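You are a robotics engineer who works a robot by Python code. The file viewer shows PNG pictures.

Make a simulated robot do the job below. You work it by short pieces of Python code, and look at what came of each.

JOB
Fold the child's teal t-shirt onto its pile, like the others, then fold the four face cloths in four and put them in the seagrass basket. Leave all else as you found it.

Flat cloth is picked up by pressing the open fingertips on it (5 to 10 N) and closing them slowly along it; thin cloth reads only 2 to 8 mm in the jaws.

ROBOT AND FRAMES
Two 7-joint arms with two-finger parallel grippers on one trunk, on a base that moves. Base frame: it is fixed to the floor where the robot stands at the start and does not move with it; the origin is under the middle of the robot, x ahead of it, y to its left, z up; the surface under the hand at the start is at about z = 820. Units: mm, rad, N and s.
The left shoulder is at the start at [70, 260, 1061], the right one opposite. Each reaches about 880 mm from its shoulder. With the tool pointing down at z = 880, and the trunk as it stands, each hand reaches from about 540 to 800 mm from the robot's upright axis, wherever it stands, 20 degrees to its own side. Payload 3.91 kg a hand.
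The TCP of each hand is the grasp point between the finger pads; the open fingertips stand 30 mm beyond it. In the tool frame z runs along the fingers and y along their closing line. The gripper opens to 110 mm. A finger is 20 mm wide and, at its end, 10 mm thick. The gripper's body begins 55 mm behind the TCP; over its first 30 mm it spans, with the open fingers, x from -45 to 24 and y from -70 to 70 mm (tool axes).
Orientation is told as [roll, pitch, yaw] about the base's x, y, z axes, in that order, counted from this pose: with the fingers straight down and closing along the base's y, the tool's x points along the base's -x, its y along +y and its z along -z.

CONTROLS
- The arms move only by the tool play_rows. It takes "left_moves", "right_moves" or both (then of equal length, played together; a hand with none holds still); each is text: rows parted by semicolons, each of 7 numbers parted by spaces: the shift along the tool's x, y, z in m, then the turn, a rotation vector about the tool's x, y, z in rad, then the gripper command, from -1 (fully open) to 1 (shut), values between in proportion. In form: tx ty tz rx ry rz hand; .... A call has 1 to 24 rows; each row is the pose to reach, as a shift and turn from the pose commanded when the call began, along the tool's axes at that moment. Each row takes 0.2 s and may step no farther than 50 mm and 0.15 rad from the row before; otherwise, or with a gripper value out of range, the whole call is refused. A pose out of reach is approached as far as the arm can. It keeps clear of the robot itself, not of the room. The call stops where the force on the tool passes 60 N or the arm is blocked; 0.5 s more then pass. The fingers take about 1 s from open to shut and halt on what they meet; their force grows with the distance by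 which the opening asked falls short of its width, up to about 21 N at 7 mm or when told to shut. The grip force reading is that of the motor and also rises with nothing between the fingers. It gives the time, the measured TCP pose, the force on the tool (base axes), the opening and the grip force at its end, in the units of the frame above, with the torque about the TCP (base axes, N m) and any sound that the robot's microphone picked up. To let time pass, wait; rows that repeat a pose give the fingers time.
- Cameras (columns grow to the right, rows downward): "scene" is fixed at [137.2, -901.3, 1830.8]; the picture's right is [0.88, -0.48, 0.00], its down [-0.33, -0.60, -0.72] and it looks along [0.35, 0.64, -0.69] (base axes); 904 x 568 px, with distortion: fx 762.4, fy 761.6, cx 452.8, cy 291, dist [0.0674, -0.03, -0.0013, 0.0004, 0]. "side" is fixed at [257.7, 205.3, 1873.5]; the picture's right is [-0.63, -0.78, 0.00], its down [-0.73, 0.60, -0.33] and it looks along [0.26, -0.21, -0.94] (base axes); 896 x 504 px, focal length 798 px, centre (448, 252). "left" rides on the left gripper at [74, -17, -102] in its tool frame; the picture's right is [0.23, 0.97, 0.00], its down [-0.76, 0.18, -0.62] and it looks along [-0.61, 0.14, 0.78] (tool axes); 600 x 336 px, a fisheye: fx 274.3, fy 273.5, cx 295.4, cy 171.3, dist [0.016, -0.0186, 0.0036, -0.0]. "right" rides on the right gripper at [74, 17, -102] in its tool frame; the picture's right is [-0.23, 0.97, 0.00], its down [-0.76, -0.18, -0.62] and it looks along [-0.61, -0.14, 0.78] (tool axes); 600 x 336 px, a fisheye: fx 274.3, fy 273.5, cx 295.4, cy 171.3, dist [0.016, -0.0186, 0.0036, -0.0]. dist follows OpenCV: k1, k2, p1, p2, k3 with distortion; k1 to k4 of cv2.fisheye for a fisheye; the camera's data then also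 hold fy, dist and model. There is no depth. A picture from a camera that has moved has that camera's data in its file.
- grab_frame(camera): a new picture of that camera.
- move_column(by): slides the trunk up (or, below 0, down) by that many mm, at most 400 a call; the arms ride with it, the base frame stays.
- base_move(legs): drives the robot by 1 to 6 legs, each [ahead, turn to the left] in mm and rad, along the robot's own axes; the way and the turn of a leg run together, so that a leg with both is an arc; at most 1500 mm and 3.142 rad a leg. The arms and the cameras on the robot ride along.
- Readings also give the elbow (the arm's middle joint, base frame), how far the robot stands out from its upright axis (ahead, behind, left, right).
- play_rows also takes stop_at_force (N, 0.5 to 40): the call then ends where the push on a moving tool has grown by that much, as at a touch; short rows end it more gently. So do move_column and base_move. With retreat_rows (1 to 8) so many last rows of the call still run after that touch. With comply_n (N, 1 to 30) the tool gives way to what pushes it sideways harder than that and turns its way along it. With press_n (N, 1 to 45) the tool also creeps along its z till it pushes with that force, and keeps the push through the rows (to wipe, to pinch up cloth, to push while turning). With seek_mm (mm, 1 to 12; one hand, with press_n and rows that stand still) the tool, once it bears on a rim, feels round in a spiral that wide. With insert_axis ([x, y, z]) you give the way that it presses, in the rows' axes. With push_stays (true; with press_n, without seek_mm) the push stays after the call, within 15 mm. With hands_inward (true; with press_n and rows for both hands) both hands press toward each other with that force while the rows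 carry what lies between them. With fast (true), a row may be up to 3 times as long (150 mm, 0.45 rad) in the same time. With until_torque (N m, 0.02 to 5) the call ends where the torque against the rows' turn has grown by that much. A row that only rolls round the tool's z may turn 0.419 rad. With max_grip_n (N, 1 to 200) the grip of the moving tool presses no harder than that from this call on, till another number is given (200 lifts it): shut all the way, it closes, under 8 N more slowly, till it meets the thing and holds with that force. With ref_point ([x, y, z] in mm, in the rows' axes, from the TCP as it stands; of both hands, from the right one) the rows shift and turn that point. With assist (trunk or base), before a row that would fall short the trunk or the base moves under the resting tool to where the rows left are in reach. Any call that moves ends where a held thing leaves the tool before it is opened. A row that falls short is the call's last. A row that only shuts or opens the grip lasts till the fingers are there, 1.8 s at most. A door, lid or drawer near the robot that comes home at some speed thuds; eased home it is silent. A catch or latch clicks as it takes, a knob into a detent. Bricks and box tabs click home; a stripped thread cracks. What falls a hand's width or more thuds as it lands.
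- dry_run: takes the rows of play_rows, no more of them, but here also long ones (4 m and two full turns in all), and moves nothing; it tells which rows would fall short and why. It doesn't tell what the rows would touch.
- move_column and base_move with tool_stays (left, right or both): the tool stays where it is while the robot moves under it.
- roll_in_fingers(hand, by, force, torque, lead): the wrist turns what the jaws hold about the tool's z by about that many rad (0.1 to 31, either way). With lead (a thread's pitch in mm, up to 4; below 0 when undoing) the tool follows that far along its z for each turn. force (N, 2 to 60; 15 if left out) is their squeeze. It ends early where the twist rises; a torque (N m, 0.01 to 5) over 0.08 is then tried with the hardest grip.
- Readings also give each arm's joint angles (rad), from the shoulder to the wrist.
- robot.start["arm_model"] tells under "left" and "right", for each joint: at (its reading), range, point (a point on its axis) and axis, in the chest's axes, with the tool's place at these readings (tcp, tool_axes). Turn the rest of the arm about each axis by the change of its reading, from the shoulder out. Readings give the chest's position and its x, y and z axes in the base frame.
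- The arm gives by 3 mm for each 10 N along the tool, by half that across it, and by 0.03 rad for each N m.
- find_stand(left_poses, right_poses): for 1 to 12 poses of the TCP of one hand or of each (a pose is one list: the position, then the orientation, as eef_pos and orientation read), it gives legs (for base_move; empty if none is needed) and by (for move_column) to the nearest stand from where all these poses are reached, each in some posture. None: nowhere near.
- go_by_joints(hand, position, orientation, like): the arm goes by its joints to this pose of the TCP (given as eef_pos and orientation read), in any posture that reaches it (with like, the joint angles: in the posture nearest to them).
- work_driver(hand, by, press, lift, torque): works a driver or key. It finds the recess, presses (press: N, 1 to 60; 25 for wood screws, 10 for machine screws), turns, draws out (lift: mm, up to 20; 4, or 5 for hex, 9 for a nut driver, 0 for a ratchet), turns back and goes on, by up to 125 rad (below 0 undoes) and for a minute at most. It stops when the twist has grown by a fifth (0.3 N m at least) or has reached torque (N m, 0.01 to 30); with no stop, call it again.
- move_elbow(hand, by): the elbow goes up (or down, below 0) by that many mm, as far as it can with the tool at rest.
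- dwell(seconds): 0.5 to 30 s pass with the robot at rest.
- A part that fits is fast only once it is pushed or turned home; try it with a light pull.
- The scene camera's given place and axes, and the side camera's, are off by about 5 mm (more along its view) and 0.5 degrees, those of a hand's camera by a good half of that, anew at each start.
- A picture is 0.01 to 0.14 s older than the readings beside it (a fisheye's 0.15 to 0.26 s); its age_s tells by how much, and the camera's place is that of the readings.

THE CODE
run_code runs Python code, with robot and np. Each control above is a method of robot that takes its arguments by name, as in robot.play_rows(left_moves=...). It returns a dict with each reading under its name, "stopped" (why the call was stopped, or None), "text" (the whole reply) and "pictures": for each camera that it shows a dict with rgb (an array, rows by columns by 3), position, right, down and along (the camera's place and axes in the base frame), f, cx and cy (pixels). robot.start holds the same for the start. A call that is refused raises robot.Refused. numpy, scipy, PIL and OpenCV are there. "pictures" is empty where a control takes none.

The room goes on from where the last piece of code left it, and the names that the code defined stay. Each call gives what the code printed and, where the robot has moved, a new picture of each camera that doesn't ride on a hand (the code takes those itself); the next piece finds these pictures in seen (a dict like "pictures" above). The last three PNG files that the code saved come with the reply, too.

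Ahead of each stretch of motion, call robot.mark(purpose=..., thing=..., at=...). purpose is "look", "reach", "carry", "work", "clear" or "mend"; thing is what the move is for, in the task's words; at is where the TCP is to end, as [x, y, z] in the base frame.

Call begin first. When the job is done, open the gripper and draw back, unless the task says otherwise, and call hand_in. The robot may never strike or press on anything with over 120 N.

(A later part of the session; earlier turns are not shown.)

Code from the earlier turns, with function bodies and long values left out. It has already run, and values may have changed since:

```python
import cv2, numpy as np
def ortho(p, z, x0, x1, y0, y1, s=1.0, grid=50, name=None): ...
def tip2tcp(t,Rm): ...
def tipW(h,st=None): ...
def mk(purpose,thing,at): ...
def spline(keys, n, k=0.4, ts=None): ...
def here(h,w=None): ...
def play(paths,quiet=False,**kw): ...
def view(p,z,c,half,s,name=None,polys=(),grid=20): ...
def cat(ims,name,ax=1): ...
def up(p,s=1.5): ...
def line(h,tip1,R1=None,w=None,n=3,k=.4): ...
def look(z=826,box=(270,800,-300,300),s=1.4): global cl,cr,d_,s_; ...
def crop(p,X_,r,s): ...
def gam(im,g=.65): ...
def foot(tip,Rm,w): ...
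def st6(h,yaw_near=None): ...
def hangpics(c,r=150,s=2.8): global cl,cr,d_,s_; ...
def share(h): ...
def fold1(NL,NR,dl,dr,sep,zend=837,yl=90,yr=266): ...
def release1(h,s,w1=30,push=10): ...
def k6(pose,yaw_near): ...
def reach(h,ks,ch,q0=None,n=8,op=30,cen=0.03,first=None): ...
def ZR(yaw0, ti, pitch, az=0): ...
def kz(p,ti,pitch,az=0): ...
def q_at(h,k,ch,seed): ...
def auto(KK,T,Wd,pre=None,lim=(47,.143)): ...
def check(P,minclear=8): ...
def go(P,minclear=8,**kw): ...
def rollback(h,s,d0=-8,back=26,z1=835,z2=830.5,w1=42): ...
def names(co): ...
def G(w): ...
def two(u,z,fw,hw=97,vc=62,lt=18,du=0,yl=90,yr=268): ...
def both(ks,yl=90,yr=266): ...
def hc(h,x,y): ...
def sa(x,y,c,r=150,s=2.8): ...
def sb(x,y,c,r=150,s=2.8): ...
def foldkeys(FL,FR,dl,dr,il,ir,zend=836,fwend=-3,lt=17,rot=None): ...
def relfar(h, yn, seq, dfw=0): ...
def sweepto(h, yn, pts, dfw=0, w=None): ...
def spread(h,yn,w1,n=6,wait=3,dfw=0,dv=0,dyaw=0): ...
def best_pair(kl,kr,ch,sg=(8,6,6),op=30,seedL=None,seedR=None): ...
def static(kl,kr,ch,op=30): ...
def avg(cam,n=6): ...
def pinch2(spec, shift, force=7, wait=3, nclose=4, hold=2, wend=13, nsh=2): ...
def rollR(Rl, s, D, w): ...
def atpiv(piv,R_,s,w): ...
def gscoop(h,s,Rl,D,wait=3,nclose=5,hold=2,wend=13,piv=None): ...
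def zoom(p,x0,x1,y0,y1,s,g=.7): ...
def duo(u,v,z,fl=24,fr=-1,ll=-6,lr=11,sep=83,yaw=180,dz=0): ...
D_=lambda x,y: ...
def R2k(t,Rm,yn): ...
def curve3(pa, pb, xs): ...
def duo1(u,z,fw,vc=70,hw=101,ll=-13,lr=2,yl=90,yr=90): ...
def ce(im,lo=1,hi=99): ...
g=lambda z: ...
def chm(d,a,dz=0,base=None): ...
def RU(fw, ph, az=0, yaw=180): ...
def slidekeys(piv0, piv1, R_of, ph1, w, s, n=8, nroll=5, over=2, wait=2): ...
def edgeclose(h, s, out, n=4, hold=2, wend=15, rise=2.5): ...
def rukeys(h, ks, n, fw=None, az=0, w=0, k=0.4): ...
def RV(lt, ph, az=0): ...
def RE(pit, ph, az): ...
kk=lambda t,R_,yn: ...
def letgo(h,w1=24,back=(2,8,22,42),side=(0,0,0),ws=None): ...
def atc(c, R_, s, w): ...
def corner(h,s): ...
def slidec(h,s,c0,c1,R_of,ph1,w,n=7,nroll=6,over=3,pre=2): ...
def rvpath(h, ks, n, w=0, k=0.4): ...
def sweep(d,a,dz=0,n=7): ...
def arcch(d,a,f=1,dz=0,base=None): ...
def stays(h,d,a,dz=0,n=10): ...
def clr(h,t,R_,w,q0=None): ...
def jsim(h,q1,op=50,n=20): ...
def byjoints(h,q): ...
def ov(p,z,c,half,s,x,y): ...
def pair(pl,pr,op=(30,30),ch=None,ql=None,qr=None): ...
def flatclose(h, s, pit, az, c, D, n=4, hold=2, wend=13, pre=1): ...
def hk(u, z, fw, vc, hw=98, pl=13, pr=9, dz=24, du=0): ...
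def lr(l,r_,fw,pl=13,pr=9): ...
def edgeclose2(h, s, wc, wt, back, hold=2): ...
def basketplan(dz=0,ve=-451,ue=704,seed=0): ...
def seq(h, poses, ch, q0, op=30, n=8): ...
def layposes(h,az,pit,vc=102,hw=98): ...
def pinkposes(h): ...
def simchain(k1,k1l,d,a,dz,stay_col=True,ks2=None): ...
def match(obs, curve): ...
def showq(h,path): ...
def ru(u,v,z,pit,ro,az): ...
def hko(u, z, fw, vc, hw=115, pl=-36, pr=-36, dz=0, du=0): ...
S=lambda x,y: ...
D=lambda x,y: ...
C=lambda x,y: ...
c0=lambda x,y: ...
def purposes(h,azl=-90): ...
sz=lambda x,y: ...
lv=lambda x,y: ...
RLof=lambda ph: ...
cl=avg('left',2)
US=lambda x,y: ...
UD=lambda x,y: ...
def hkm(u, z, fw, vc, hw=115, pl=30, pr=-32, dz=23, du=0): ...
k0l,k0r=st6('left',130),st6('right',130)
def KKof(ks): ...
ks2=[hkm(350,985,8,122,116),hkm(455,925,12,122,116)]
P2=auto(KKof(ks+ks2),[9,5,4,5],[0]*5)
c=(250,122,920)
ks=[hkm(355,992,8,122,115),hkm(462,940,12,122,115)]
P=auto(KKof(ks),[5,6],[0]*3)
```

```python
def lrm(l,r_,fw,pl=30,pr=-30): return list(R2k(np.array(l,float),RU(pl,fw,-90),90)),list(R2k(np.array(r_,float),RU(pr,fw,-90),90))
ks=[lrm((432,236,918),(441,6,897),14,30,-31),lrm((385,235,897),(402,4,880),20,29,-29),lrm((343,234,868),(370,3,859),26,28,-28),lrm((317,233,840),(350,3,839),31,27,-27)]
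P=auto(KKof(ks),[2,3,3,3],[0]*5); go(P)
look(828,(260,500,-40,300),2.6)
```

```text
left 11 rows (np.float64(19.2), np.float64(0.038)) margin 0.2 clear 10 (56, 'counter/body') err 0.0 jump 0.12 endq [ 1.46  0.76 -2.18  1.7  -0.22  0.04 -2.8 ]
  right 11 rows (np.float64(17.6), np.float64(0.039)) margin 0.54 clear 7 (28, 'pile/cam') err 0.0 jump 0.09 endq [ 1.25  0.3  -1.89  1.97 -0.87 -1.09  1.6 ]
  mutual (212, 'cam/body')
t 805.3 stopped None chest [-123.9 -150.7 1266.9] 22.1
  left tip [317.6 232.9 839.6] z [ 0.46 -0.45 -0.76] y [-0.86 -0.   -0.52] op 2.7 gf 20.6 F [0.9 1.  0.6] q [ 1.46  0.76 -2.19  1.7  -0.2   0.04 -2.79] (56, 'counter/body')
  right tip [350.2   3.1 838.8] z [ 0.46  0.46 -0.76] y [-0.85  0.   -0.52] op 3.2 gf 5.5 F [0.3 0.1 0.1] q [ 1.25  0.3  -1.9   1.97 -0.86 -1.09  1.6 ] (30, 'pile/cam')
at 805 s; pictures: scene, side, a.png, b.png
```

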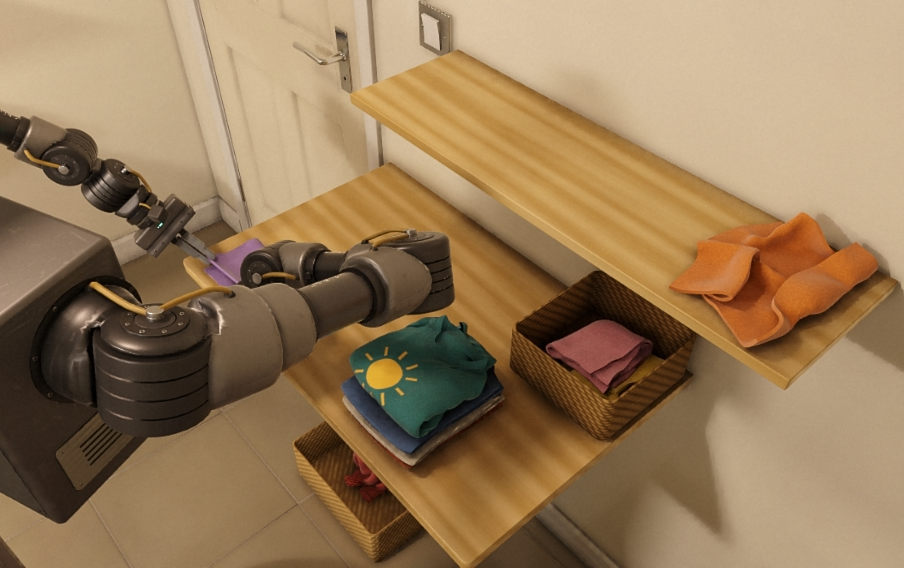

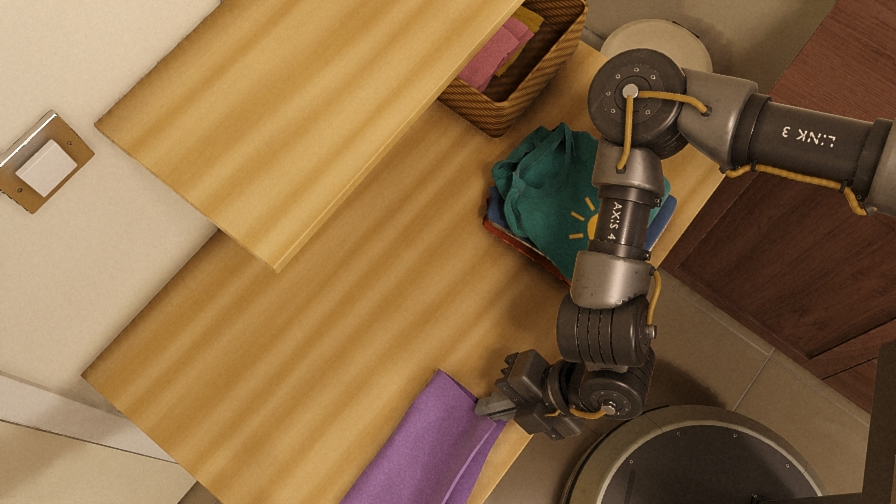

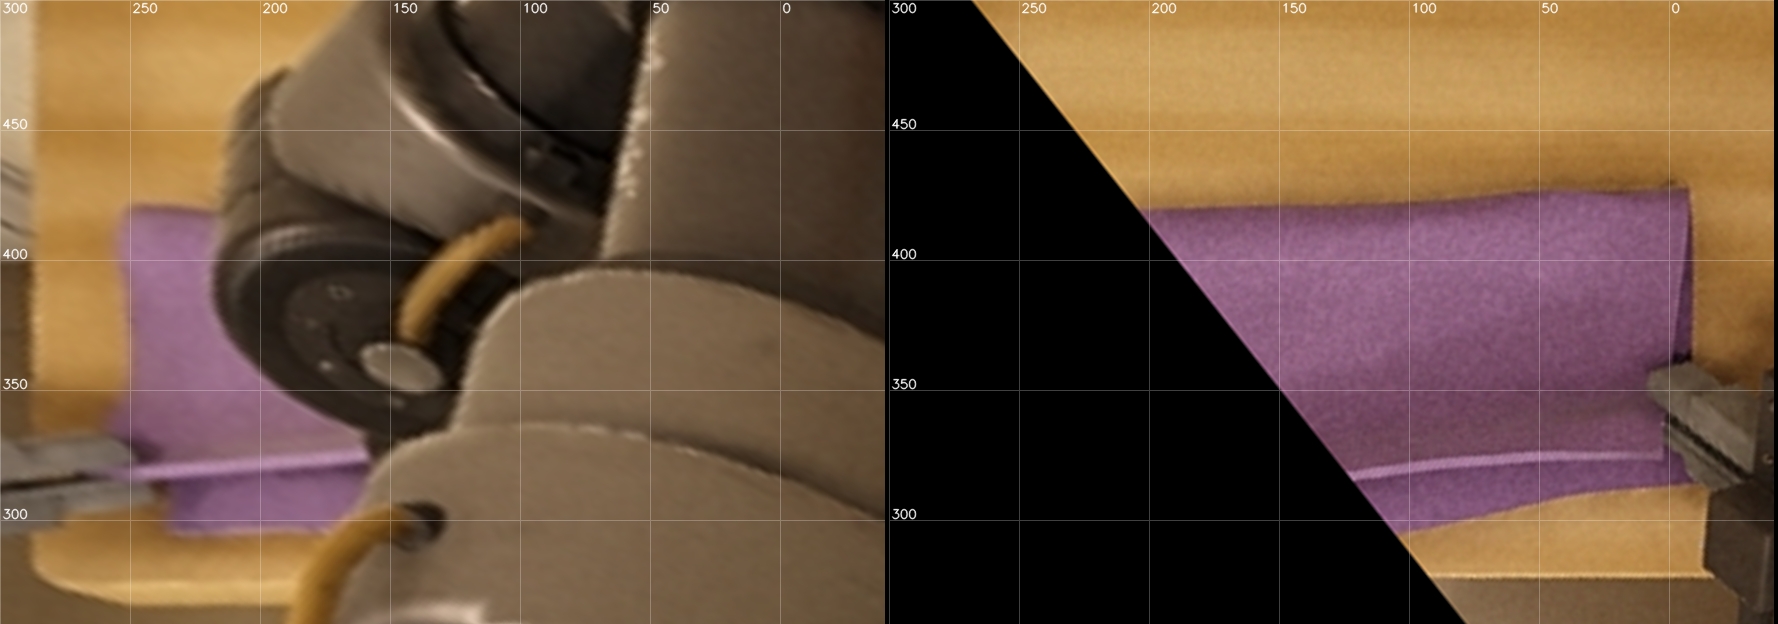

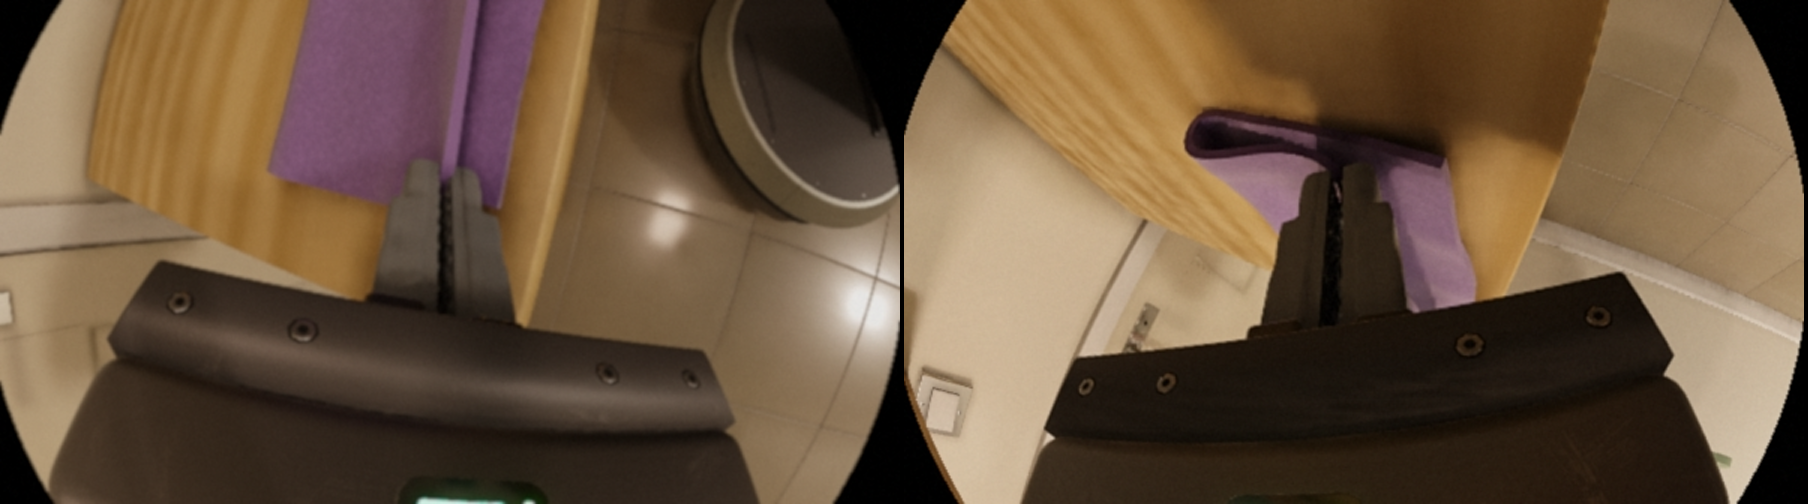

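```python
FW2=20; R2=RU(FW2,0,0)
pre={'left':letgo('left',w1=22,back=(2,8,20,36),side=(0,0,8)),'right':letgo('right',w1=22,back=(2,9,20,34),side=(-2,4,12))}
kl=R2k(pre['left'][-1][0],pre['left'][-1][1],90); kr=R2k(pre['right'][-1][0],pre['right'][-1][1],90)
tpre=atc([357,208,828],R2,1,46)+[-3,0,45]
KK={'left':[kl,[315,250,897,118,27,-18],[340,240,892,158,22,-6],list(R2k(tpre,R2,180))],
    'right':[kr,[350,-30,930,122,27,27],[385,-88,972,162,24,26],[412,-150,990,200,22,26]]}
P=auto(KK,[4,4,4],{'left':[22,30,40,46],'right':[22,30,45,58]},pre=pre)
mk('clear','purple face cloth, folded once',tip2tcp(tpre,R2))
go(P)
look(828,(260,500,-40,300),2.6)
cat([gam(view(cl,828,(360,190),90,5,polys=foot(atc([357,208,828],R2,1,46),R2,46)),.7)],'c.png')
```

```text
left 21 rows (np.float64(18.8), np.float64(0.127)) margin 0.21 clear 0 (54, 'counter/finger') err 0.0 jump 0.15 endq [ 1.56  0.47 -1.97  1.68 -0.92 -0.3  -0.8 ]
  right 21 rows (np.float64(17.8), np.float64(0.121)) margin 0.14 clear 2 (27, 'pile/cam') err 0.0 jump 0.21 endq [ 1.72  0.78 -1.88  2.33 -1.02 -0.53 -0.11]
  mutual (213, 'cam/body')
t 810.2 stopped None chest [-124.2 -150.2 1268.3] 22.1
  left tip [362.8 230.6 876.1] z [ 0.34  0.   -0.94] y [ 0. -1. -0.] op 46.4 gf 0.0 F [0.1 0.2 0. ] q [ 1.57  0.46 -2.    1.68 -0.9  -0.3  -0.79] (112, 'counter/finger')
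  right tip [ 412.4 -149.6  990.2] z [ 0.34  0.41 -0.85] y [ 0.39 -0.88 -0.27] op 56.2 gf 0.0 F [0.2 0.2 0.2] q [ 1.7   0.78 -1.86  2.33 -1.04 -0.53 -0.11] (94, 'shelf/cam')
at 810 s; pictures: scene, side, a.png, b.png, c.png
```

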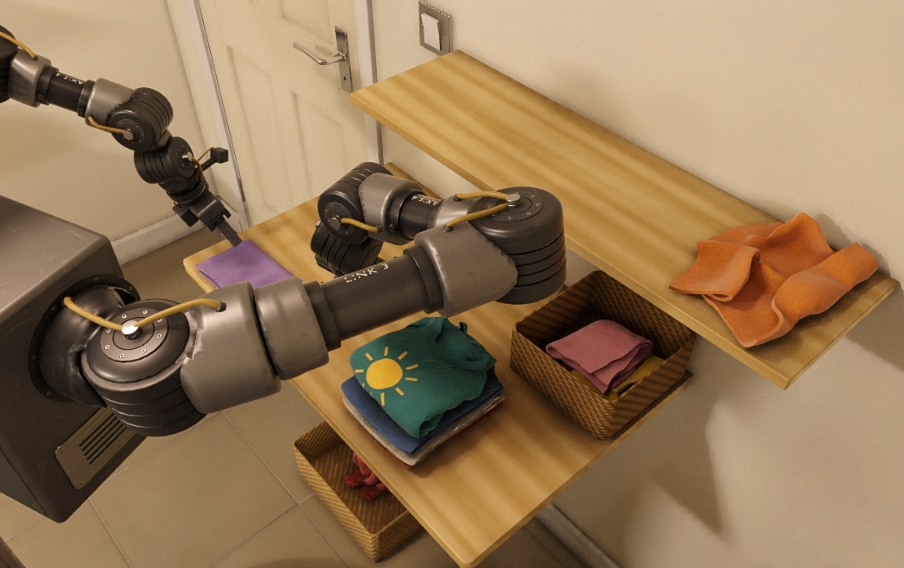

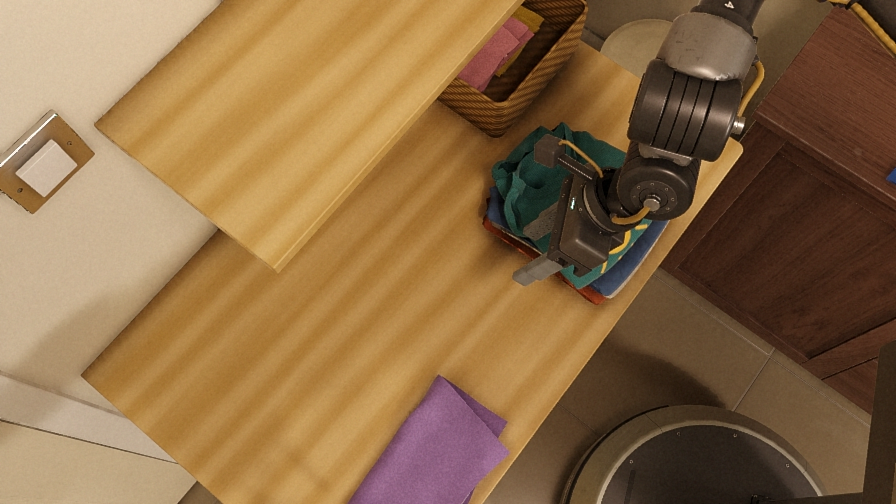

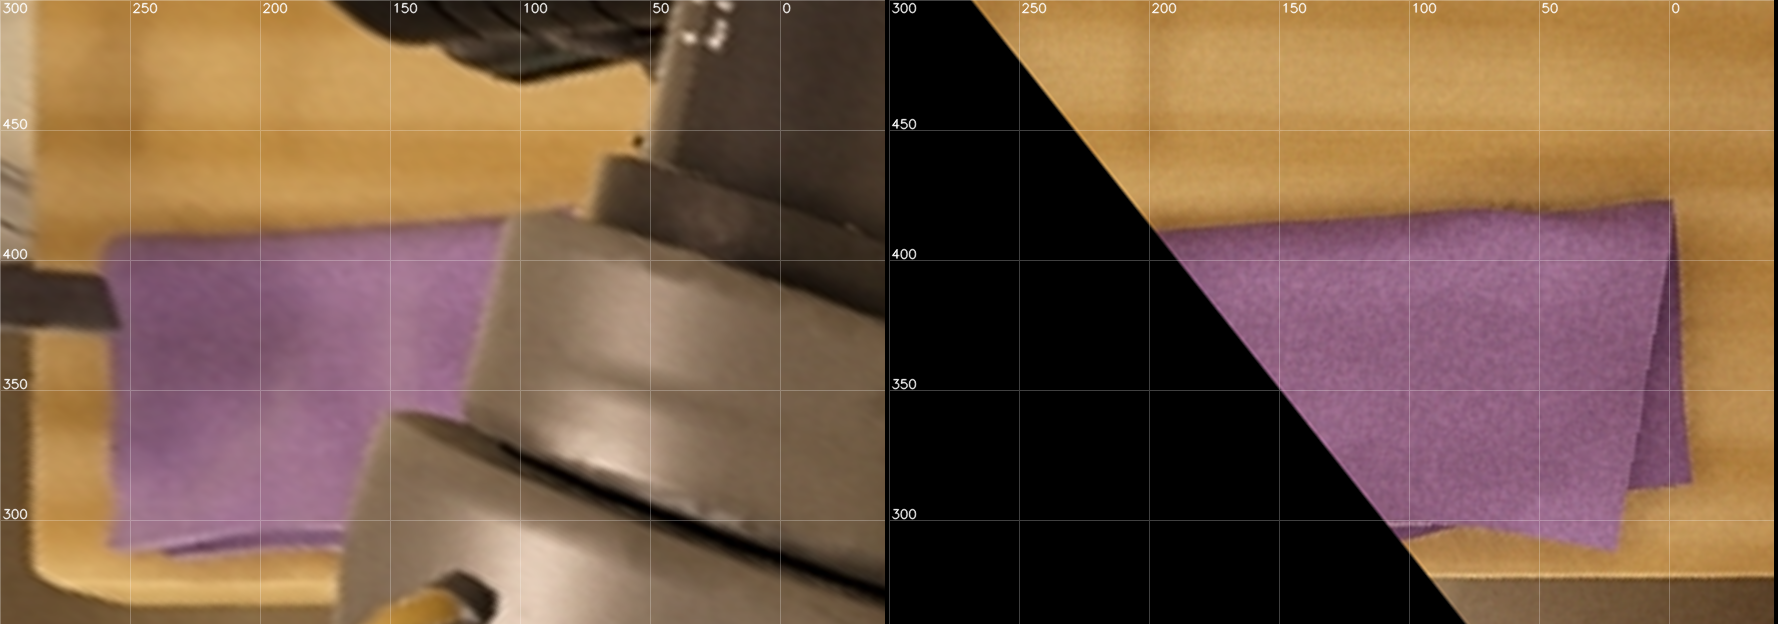

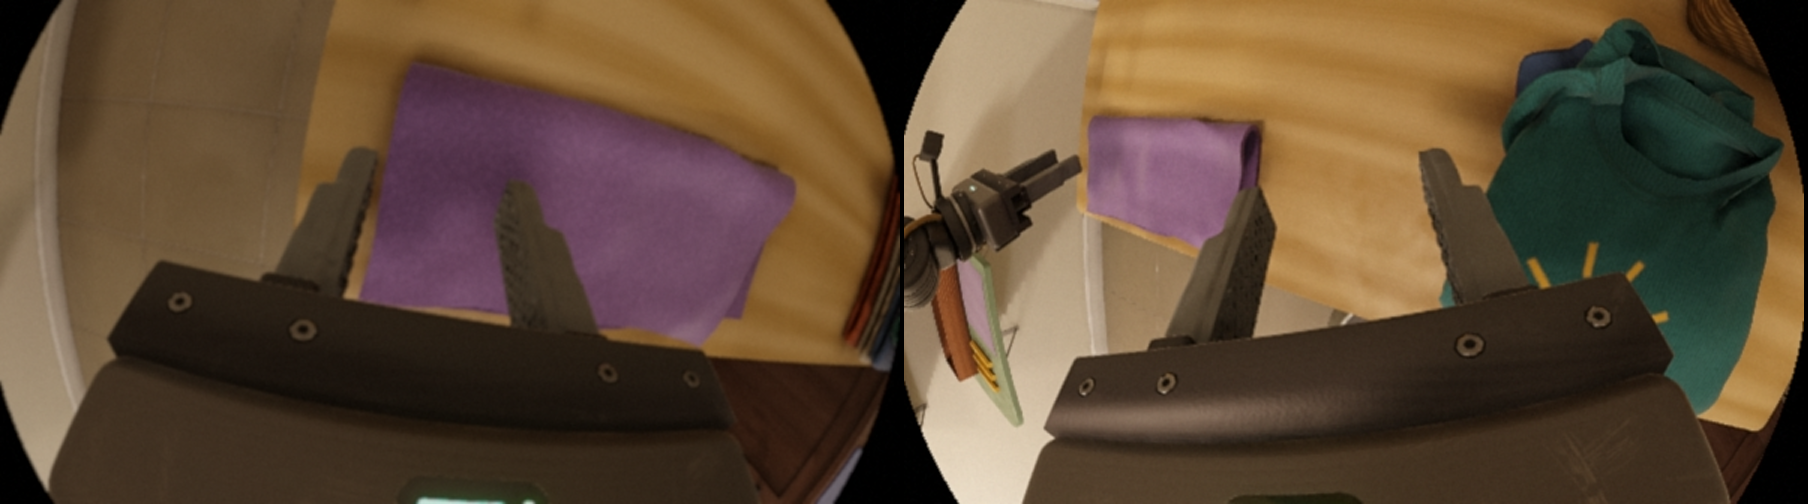

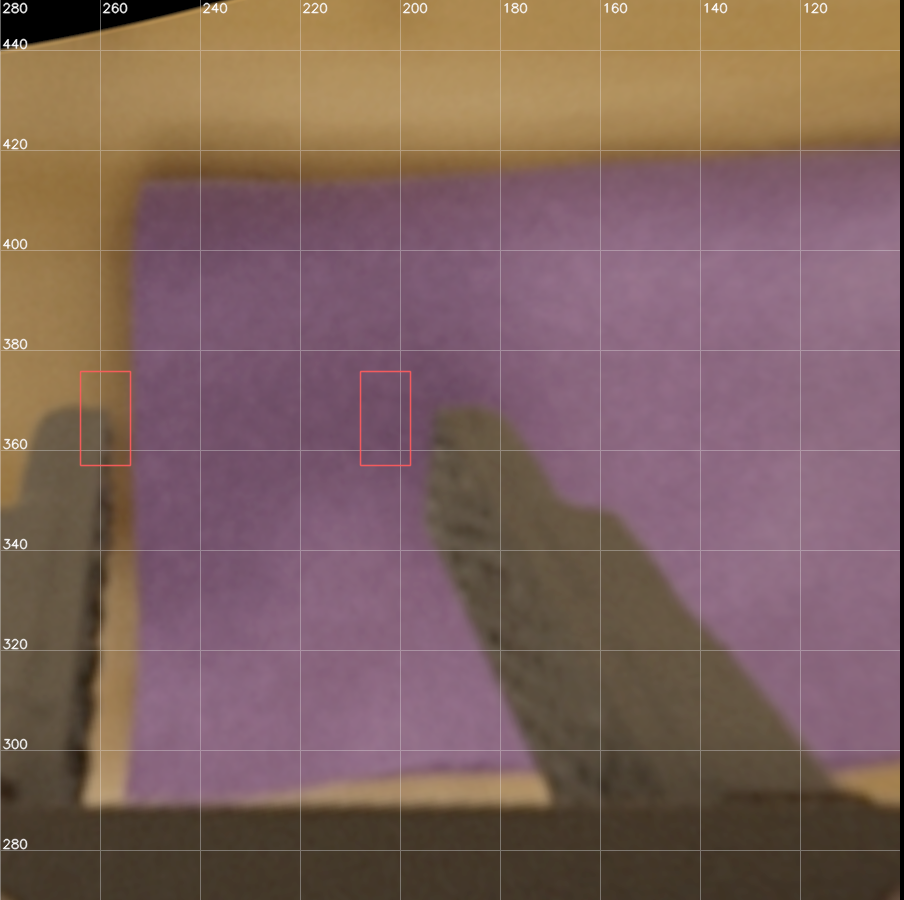

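```python
PF=28; WF=32
cF=np.array([320,38,828.]); RF=RU(PF,-np.degrees(np.arcsin(-1.5/WF)),-6); tF=atc(cF,RF,-1,WF); print(tF)
for az in (-6,10,20):
  for ro in (0,):
    RF=RU(PF,2.7,az); tF=atc(cF,RF,-1,WF)
    pr=spline([here('right'),(np.array([365,-50,930.]),RU(25,12,az+8),44),(tF+[0,0,30],RF,WF),(tF,RF,WF)],10); print(az); check({'right':pr})
RF=RU(PF,2.7,-6); tF=atc(cF,RF,-1,WF)
pl=spline([here('left'),(np.array([345,120,890.]),RU(24,2,-3),40),(tF+[0,0,30],RF,WF),(tF,RF,WF)],10); check({'left':pl})
```

```text
[327.09  20.96 831.94]
-6
  right 10 rows (np.float64(36.8), np.float64(0.089)) margin 0.11 clear 9 (63, 'counter/finger') err 0.0 jump 0.21 endq [ 1.53 -0.29 -2.21  1.63 -1.3  -0.42  0.93]
  mutual (71, 'body/body')
10
  right 10 rows (np.float64(36.8), np.float64(0.066)) margin 0.16 clear 9 (63, 'counter/finger') err 0.0 jump 0.16 endq [ 1.5  -0.17 -2.15  1.72 -1.25 -0.59  0.61]
  mutual (83, 'body/body')
20
  right 10 rows (np.float64(37.0), np.float64(0.066)) margin 0.2 clear 9 (63, 'counter/finger') err 0.0 jump 0.16 endq [ 1.47 -0.08 -2.1   1.76 -1.2  -0.67  0.35]
  mutual (91, 'body/body')
  left 10 rows (np.float64(37.0), np.float64(0.025)) margin 0.38 clear 9 (63, 'counter/finger') err 0.0 jump 0.09 endq [ 1.44  0.03 -2.05  1.82 -1.01 -0.72 -0.36]
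  mutual (125, 'w6/body')
at 810 s; pictures: none, as the robot has not moved
```

```python
mk('mend','purple face cloth, top right corner out of line',tip2tcp(tF,RF))
pl=spline([here('left'),(np.array([342,120,882.]),RU(24,2,-3),39),(tF+[-2,0,26],RF,WF)],8)
go({'left':pl})
cl=avg('left'); cr=avg('right')
cat([gam(view(cl,827,(330,25),60,6,polys=foot(tF,RF,WF)),.6),gam(up(cr),.7)],'c.png')
```

```text
left 8 rows (np.float64(31.9), np.float64(0.028)) margin 0.39 clear 7 (89, 'counter/finger') err 0.0 jump 0.09 endq [ 1.49  0.03 -2.01  1.88 -1.08 -0.7  -0.28]
  mutual (127, 'w6/body')
t 812.4 stopped None chest [-124.1 -150.4 1267.2] 22.1
  left tip [324.7  20.8 857.7] z [ 0.47 -0.01 -0.88] y [-0.11 -0.99 -0.05] op 32.4 gf 0.1 F [0.4 0.3 0.1] q [ 1.48  0.03 -2.    1.88 -1.08 -0.7  -0.3 ] (90, 'counter/finger')
  right tip [ 412.4 -149.7  990.1] z [ 0.34  0.41 -0.85] y [ 0.39 -0.88 -0.27] op 56.2 gf 0.0 F [0.4 0.1 0.2] q [ 1.71  0.78 -1.86  2.33 -1.05 -0.53 -0.1 ] (93, 'shelf/cam')
at 812 s; pictures: scene, side, c.png
```

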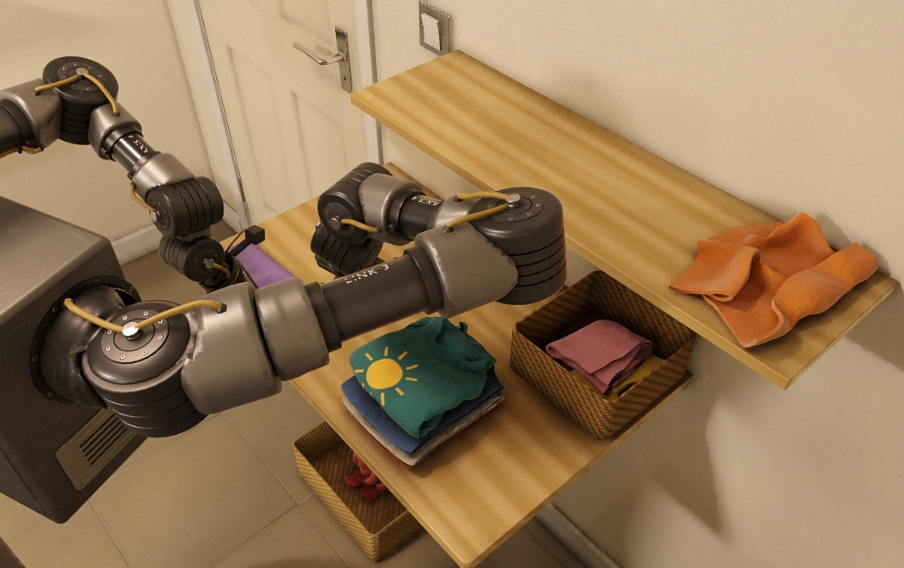

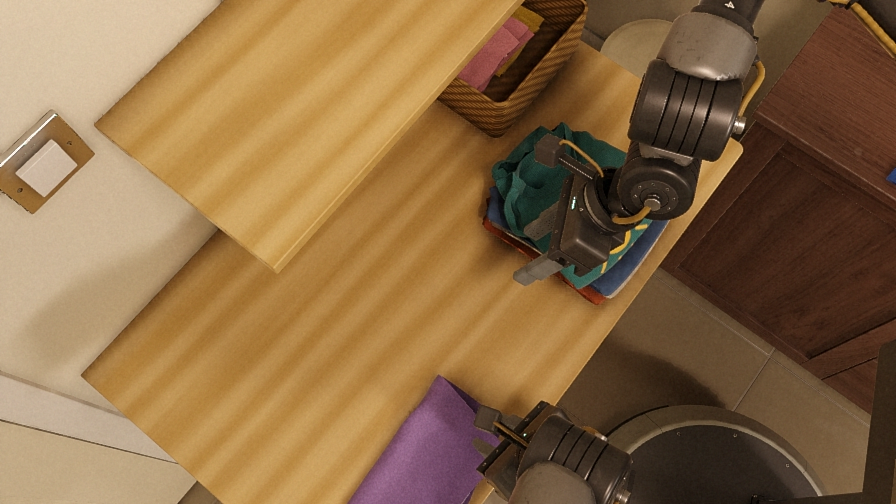

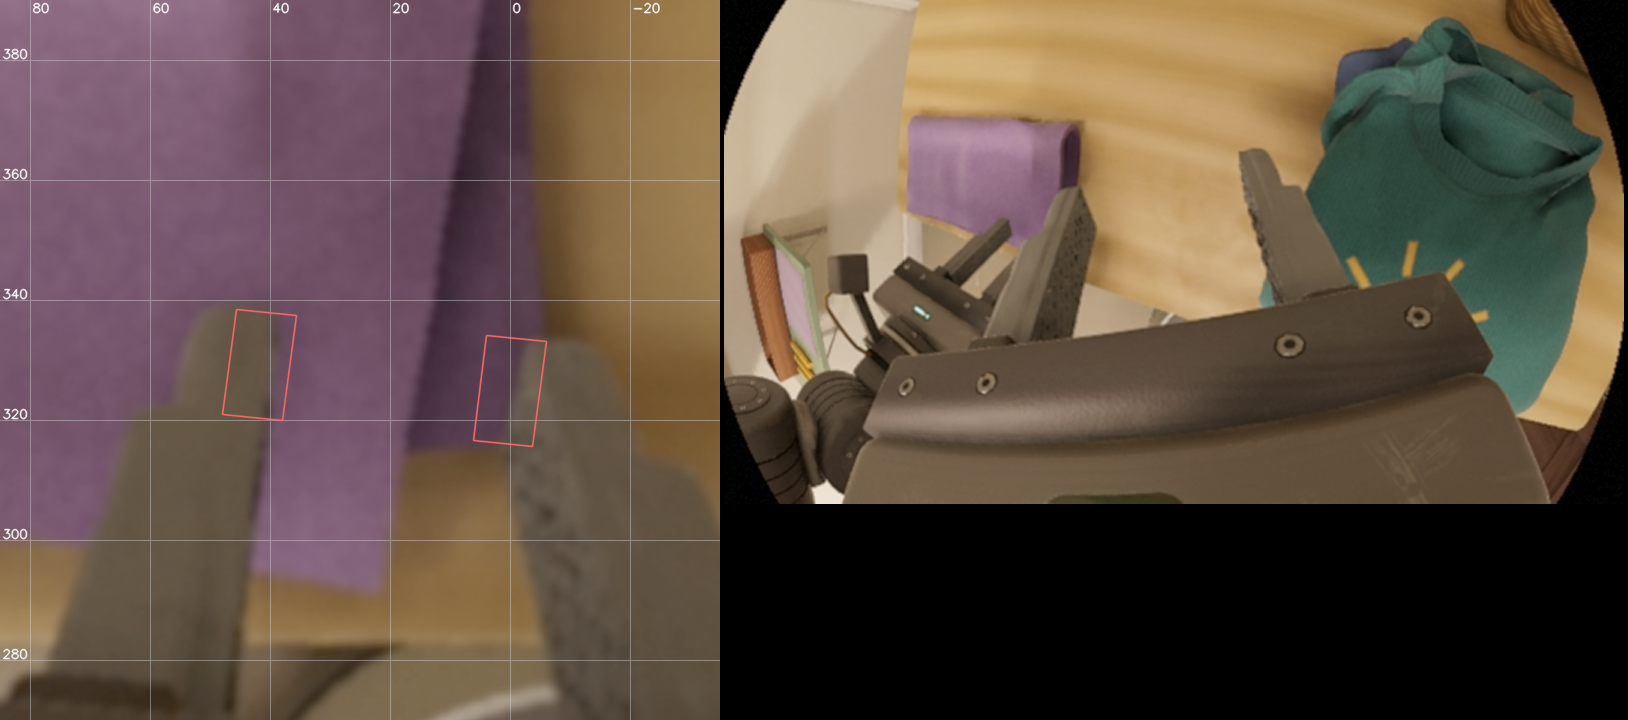

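```python
WF=32.4; cF=np.array([322,38,827.4]); RF=RU(PF,-np.degrees(np.arcsin(-1.3/WF)),-6); tF=atc(cF,RF,-1,WF)
go({'left':line('left',tF,RF,WF,n=4)})
print(corner('left',-1),corner('left',1))
cl=avg('left'); cat([gam(crop(cl,tF,80,5),.55)],'c.png')
```

```text
left 4 rows (np.float64(7.6), np.float64(0.002)) margin 0.4 clear 3 (63, 'counter/finger') err 0.0 jump 0.02 endq [ 1.43  0.04 -2.03  1.82 -1.01 -0.72 -0.38]
  mutual (128, 'w6/body')
t 813.8 stopped None chest [-124.2 -150.7 1266.2] 22.1
  left tip [329.1  21.1 831.7] z [ 0.47 -0.01 -0.88] y [-0.1  -0.99 -0.05] op 32.4 gf 0.0 F [0.2 0.4 0.8] q [ 1.44  0.03 -2.05  1.82 -1.01 -0.72 -0.36] (63, 'counter/finger')
  right tip [ 412.1 -150.   989.8] z [ 0.34  0.41 -0.85] y [ 0.39 -0.88 -0.27] op 56.2 gf 0.0 F [0.4 0.  0.2] q [ 1.71  0.78 -1.86  2.33 -1.05 -0.53 -0.1 ] (93, 'shelf/cam')
[321.95  38.35 827.68] [318.65   6.15 826.22]
at 814 s; pictures: scene, side, c.png
```

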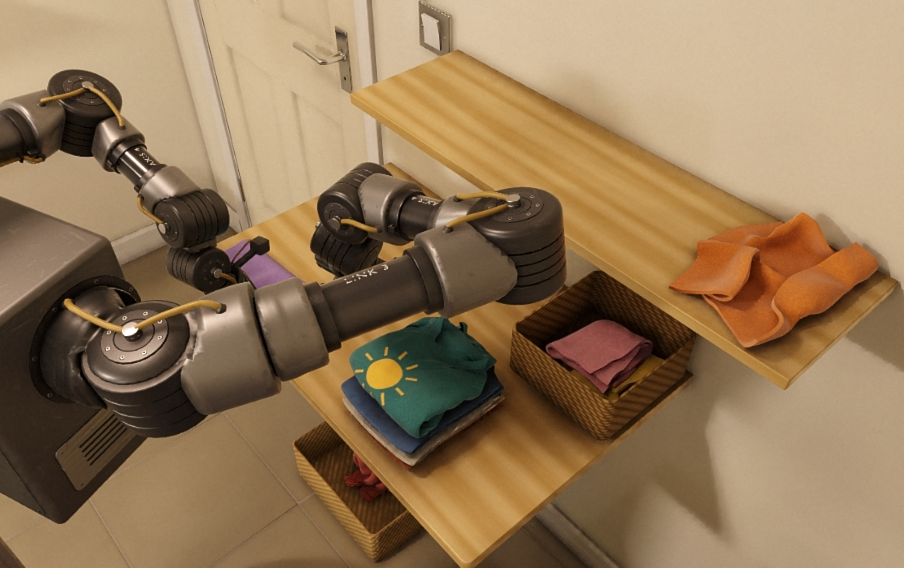

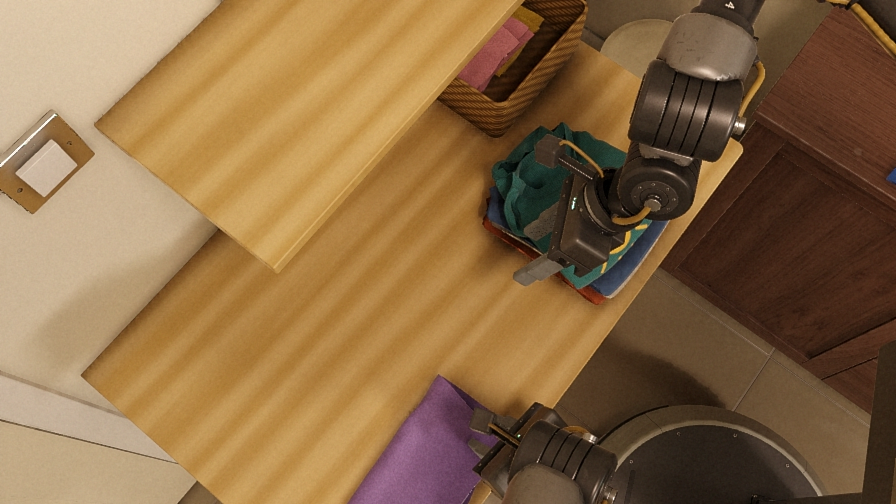

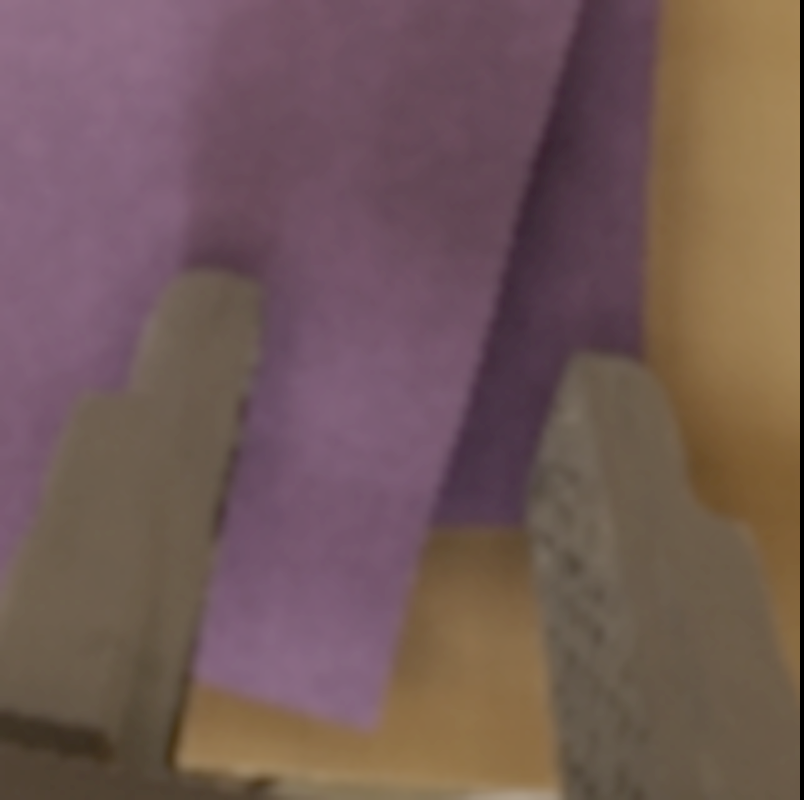

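```python
play({'left':flatclose('left',-1,PF,-6,np.array([322,38,826.6]),-0.4)})
cl=avg('left'); cr=avg('right'); tt=tipW('left'); cat([gam(crop(cl,tt,80,4.5),.55),gam(crop(cr,tt,60,6),.55)],'c.png')
```

```text
t 815.5 stopped None chest [-124.4 -151.1 1266.3] 22.1
  left tip [329.9  32.3 832.7] z [ 0.47 -0.03 -0.88] y [-0.11 -0.99 -0.02] op 6.2 gf 5.5 F [ 0.3 -0.9  4.1] q [ 1.44  0.08 -2.04  1.84 -0.95 -0.71 -0.43] (65, 'counter/finger')
  right tip [ 412.1 -150.4  990.1] z [ 0.34  0.41 -0.85] y [ 0.39 -0.88 -0.27] op 56.2 gf 0.0 F [0.4 0.1 0.1] q [ 1.71  0.78 -1.86  2.33 -1.05 -0.53 -0.1 ] (94, 'shelf/cam')
at 816 s; pictures: scene, side, c.png
```

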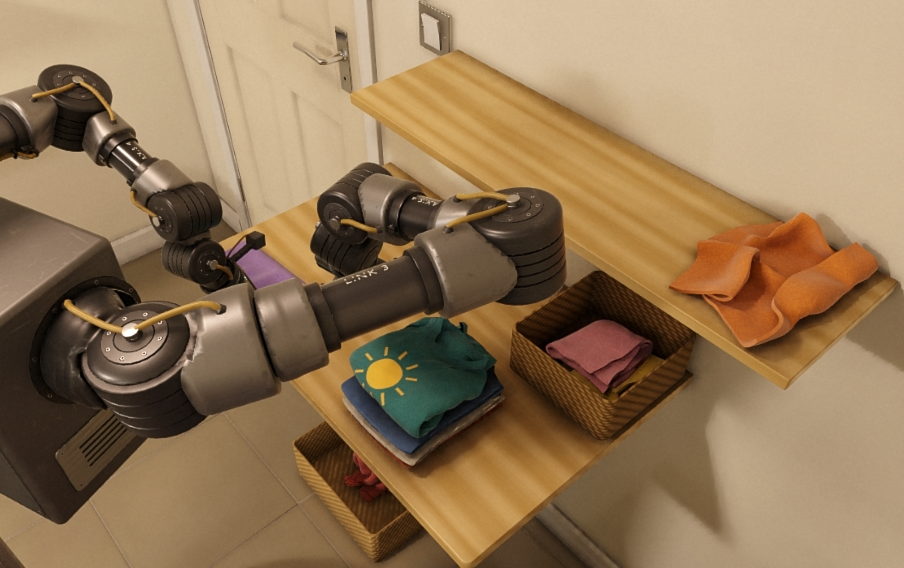

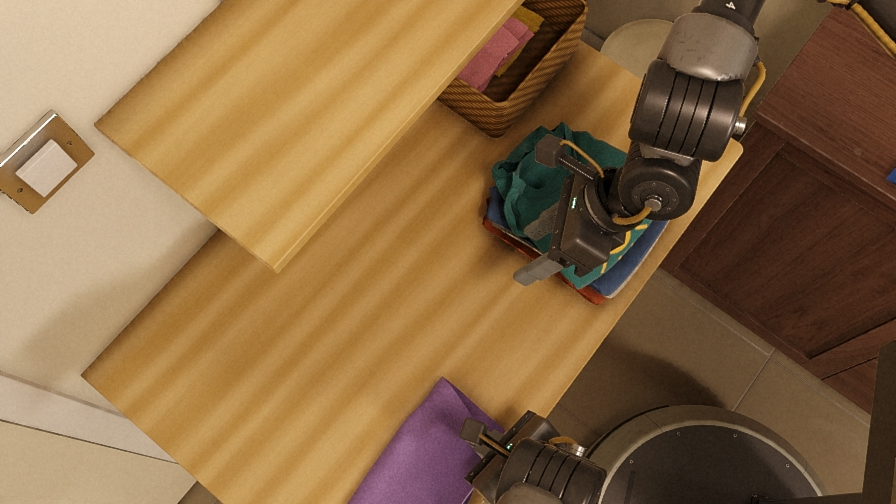

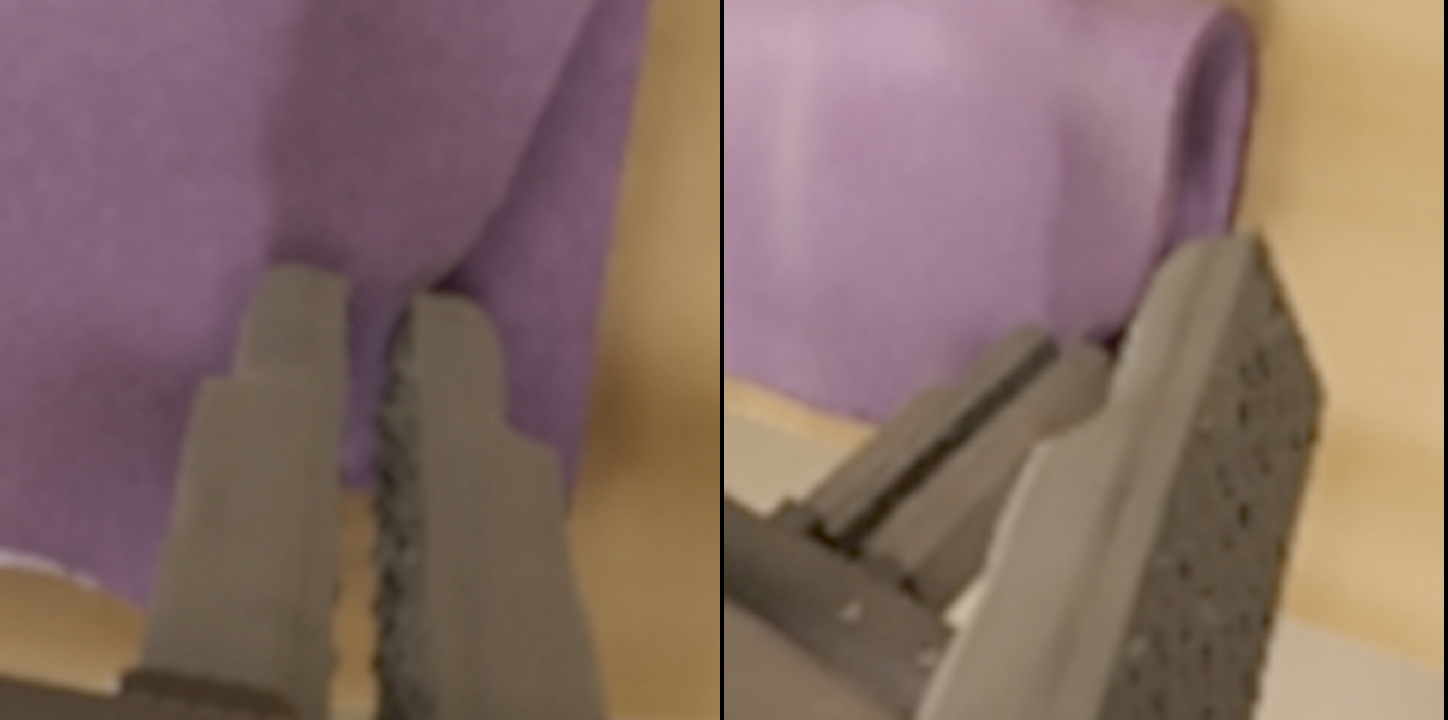

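```python
go({'left':rukeys('left',[(333,33,850,1,-5),(341,26,872,4,-3)],4,fw=PF)})
cl=avg('left'); cr=avg('right'); tt=tipW('left'); cat([gam(up(cl),.6),gam(crop(cr,tt,70,4),.55)],'c.png')
```

```text
left 4 rows (np.float64(12.2), np.float64(0.031)) margin 0.33 clear 0 (74, 'counter/finger') err 0.0 jump 0.07 endq [ 1.53 -0.   -2.    1.84 -1.13 -0.65 -0.22]
  mutual (113, 'w6/body')
t 816.8 stopped None chest [-124.  -150.6 1266.2] 22.1
  left tip [341.3  27.3 871.2] z [ 0.47  0.04 -0.88] y [-0.05 -1.   -0.07] op 2.7 gf 20.8 F [0.6 0.7 0. ] q [ 1.52  0.   -1.99  1.84 -1.14 -0.65 -0.22] (104, 'counter/finger')
  right tip [ 412.3 -149.9  990.1] z [ 0.34  0.41 -0.85] y [ 0.39 -0.88 -0.27] op 56.2 gf 0.0 F [0.2 0.2 0.2] q [ 1.71  0.78 -1.86  2.33 -1.05 -0.53 -0.1 ] (93, 'shelf/cam')
at 817 s; pictures: scene, side, c.png
```

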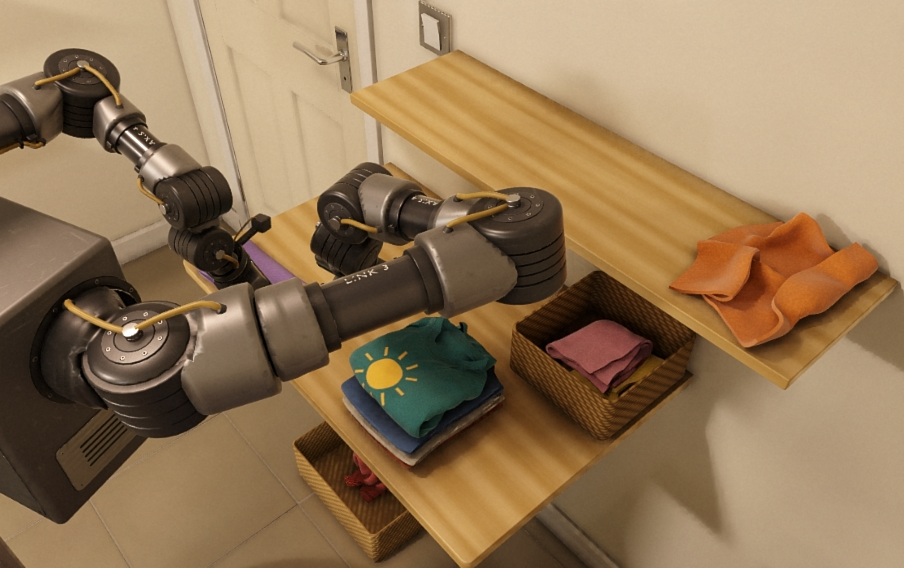

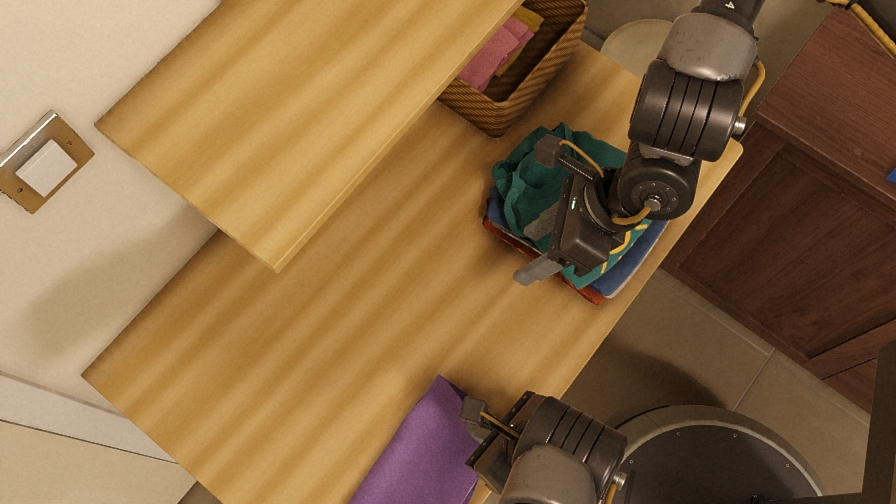

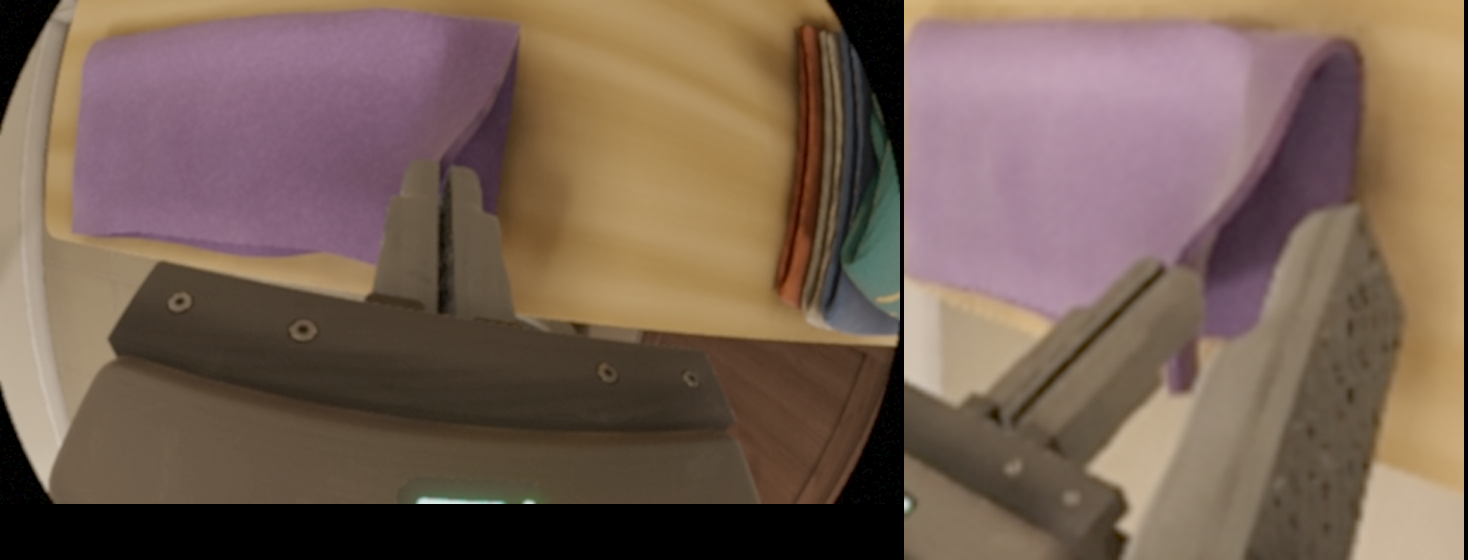

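```python
go({'left':rukeys('left',[(350,13,862,10,0),(354,3,838,16,2)],5,fw=PF)})
cl=avg('left'); cr=avg('right'); tt=tipW('left'); d_=avg('side')
cat([gam(view(cl,828,(350,60),90,4),.6),gam(crop(cr,tt,70,5),.55)],'c.png'); cat([gam(ortho(d_,828,260,500,-40,300,2.6),.7),gam(up(cl),.6)],'a.png')
```

```text
left 5 rows (np.float64(12.7), np.float64(0.054)) margin 0.11 clear 4 (60, 'counter/body') err 0.0 jump 0.07 endq [ 1.47 -0.29 -2.11  1.56 -1.31 -0.59 -0.06]
  mutual (33, 'w5/body')
t 818.4 stopped None chest [-124.1 -150.7 1266.3] 22.1
  left tip [354.    3.  837.5] z [ 0.46  0.26 -0.85] y [ 0.03 -0.96 -0.28] op 2.6 gf 21.1 F [ 0.4 -0.4  0.8] q [ 1.45 -0.27 -2.08  1.55 -1.34 -0.62 -0.07] (60, 'counter/body')
  right tip [ 412.3 -150.   990.1] z [ 0.34  0.41 -0.85] y [ 0.39 -0.88 -0.27] op 56.2 gf 0.1 F [0.4 0.1 0.2] q [ 1.71  0.78 -1.86  2.33 -1.05 -0.53 -0.1 ] (93, 'shelf/cam')
at 818 s; pictures: scene, side, c.png, a.png
```

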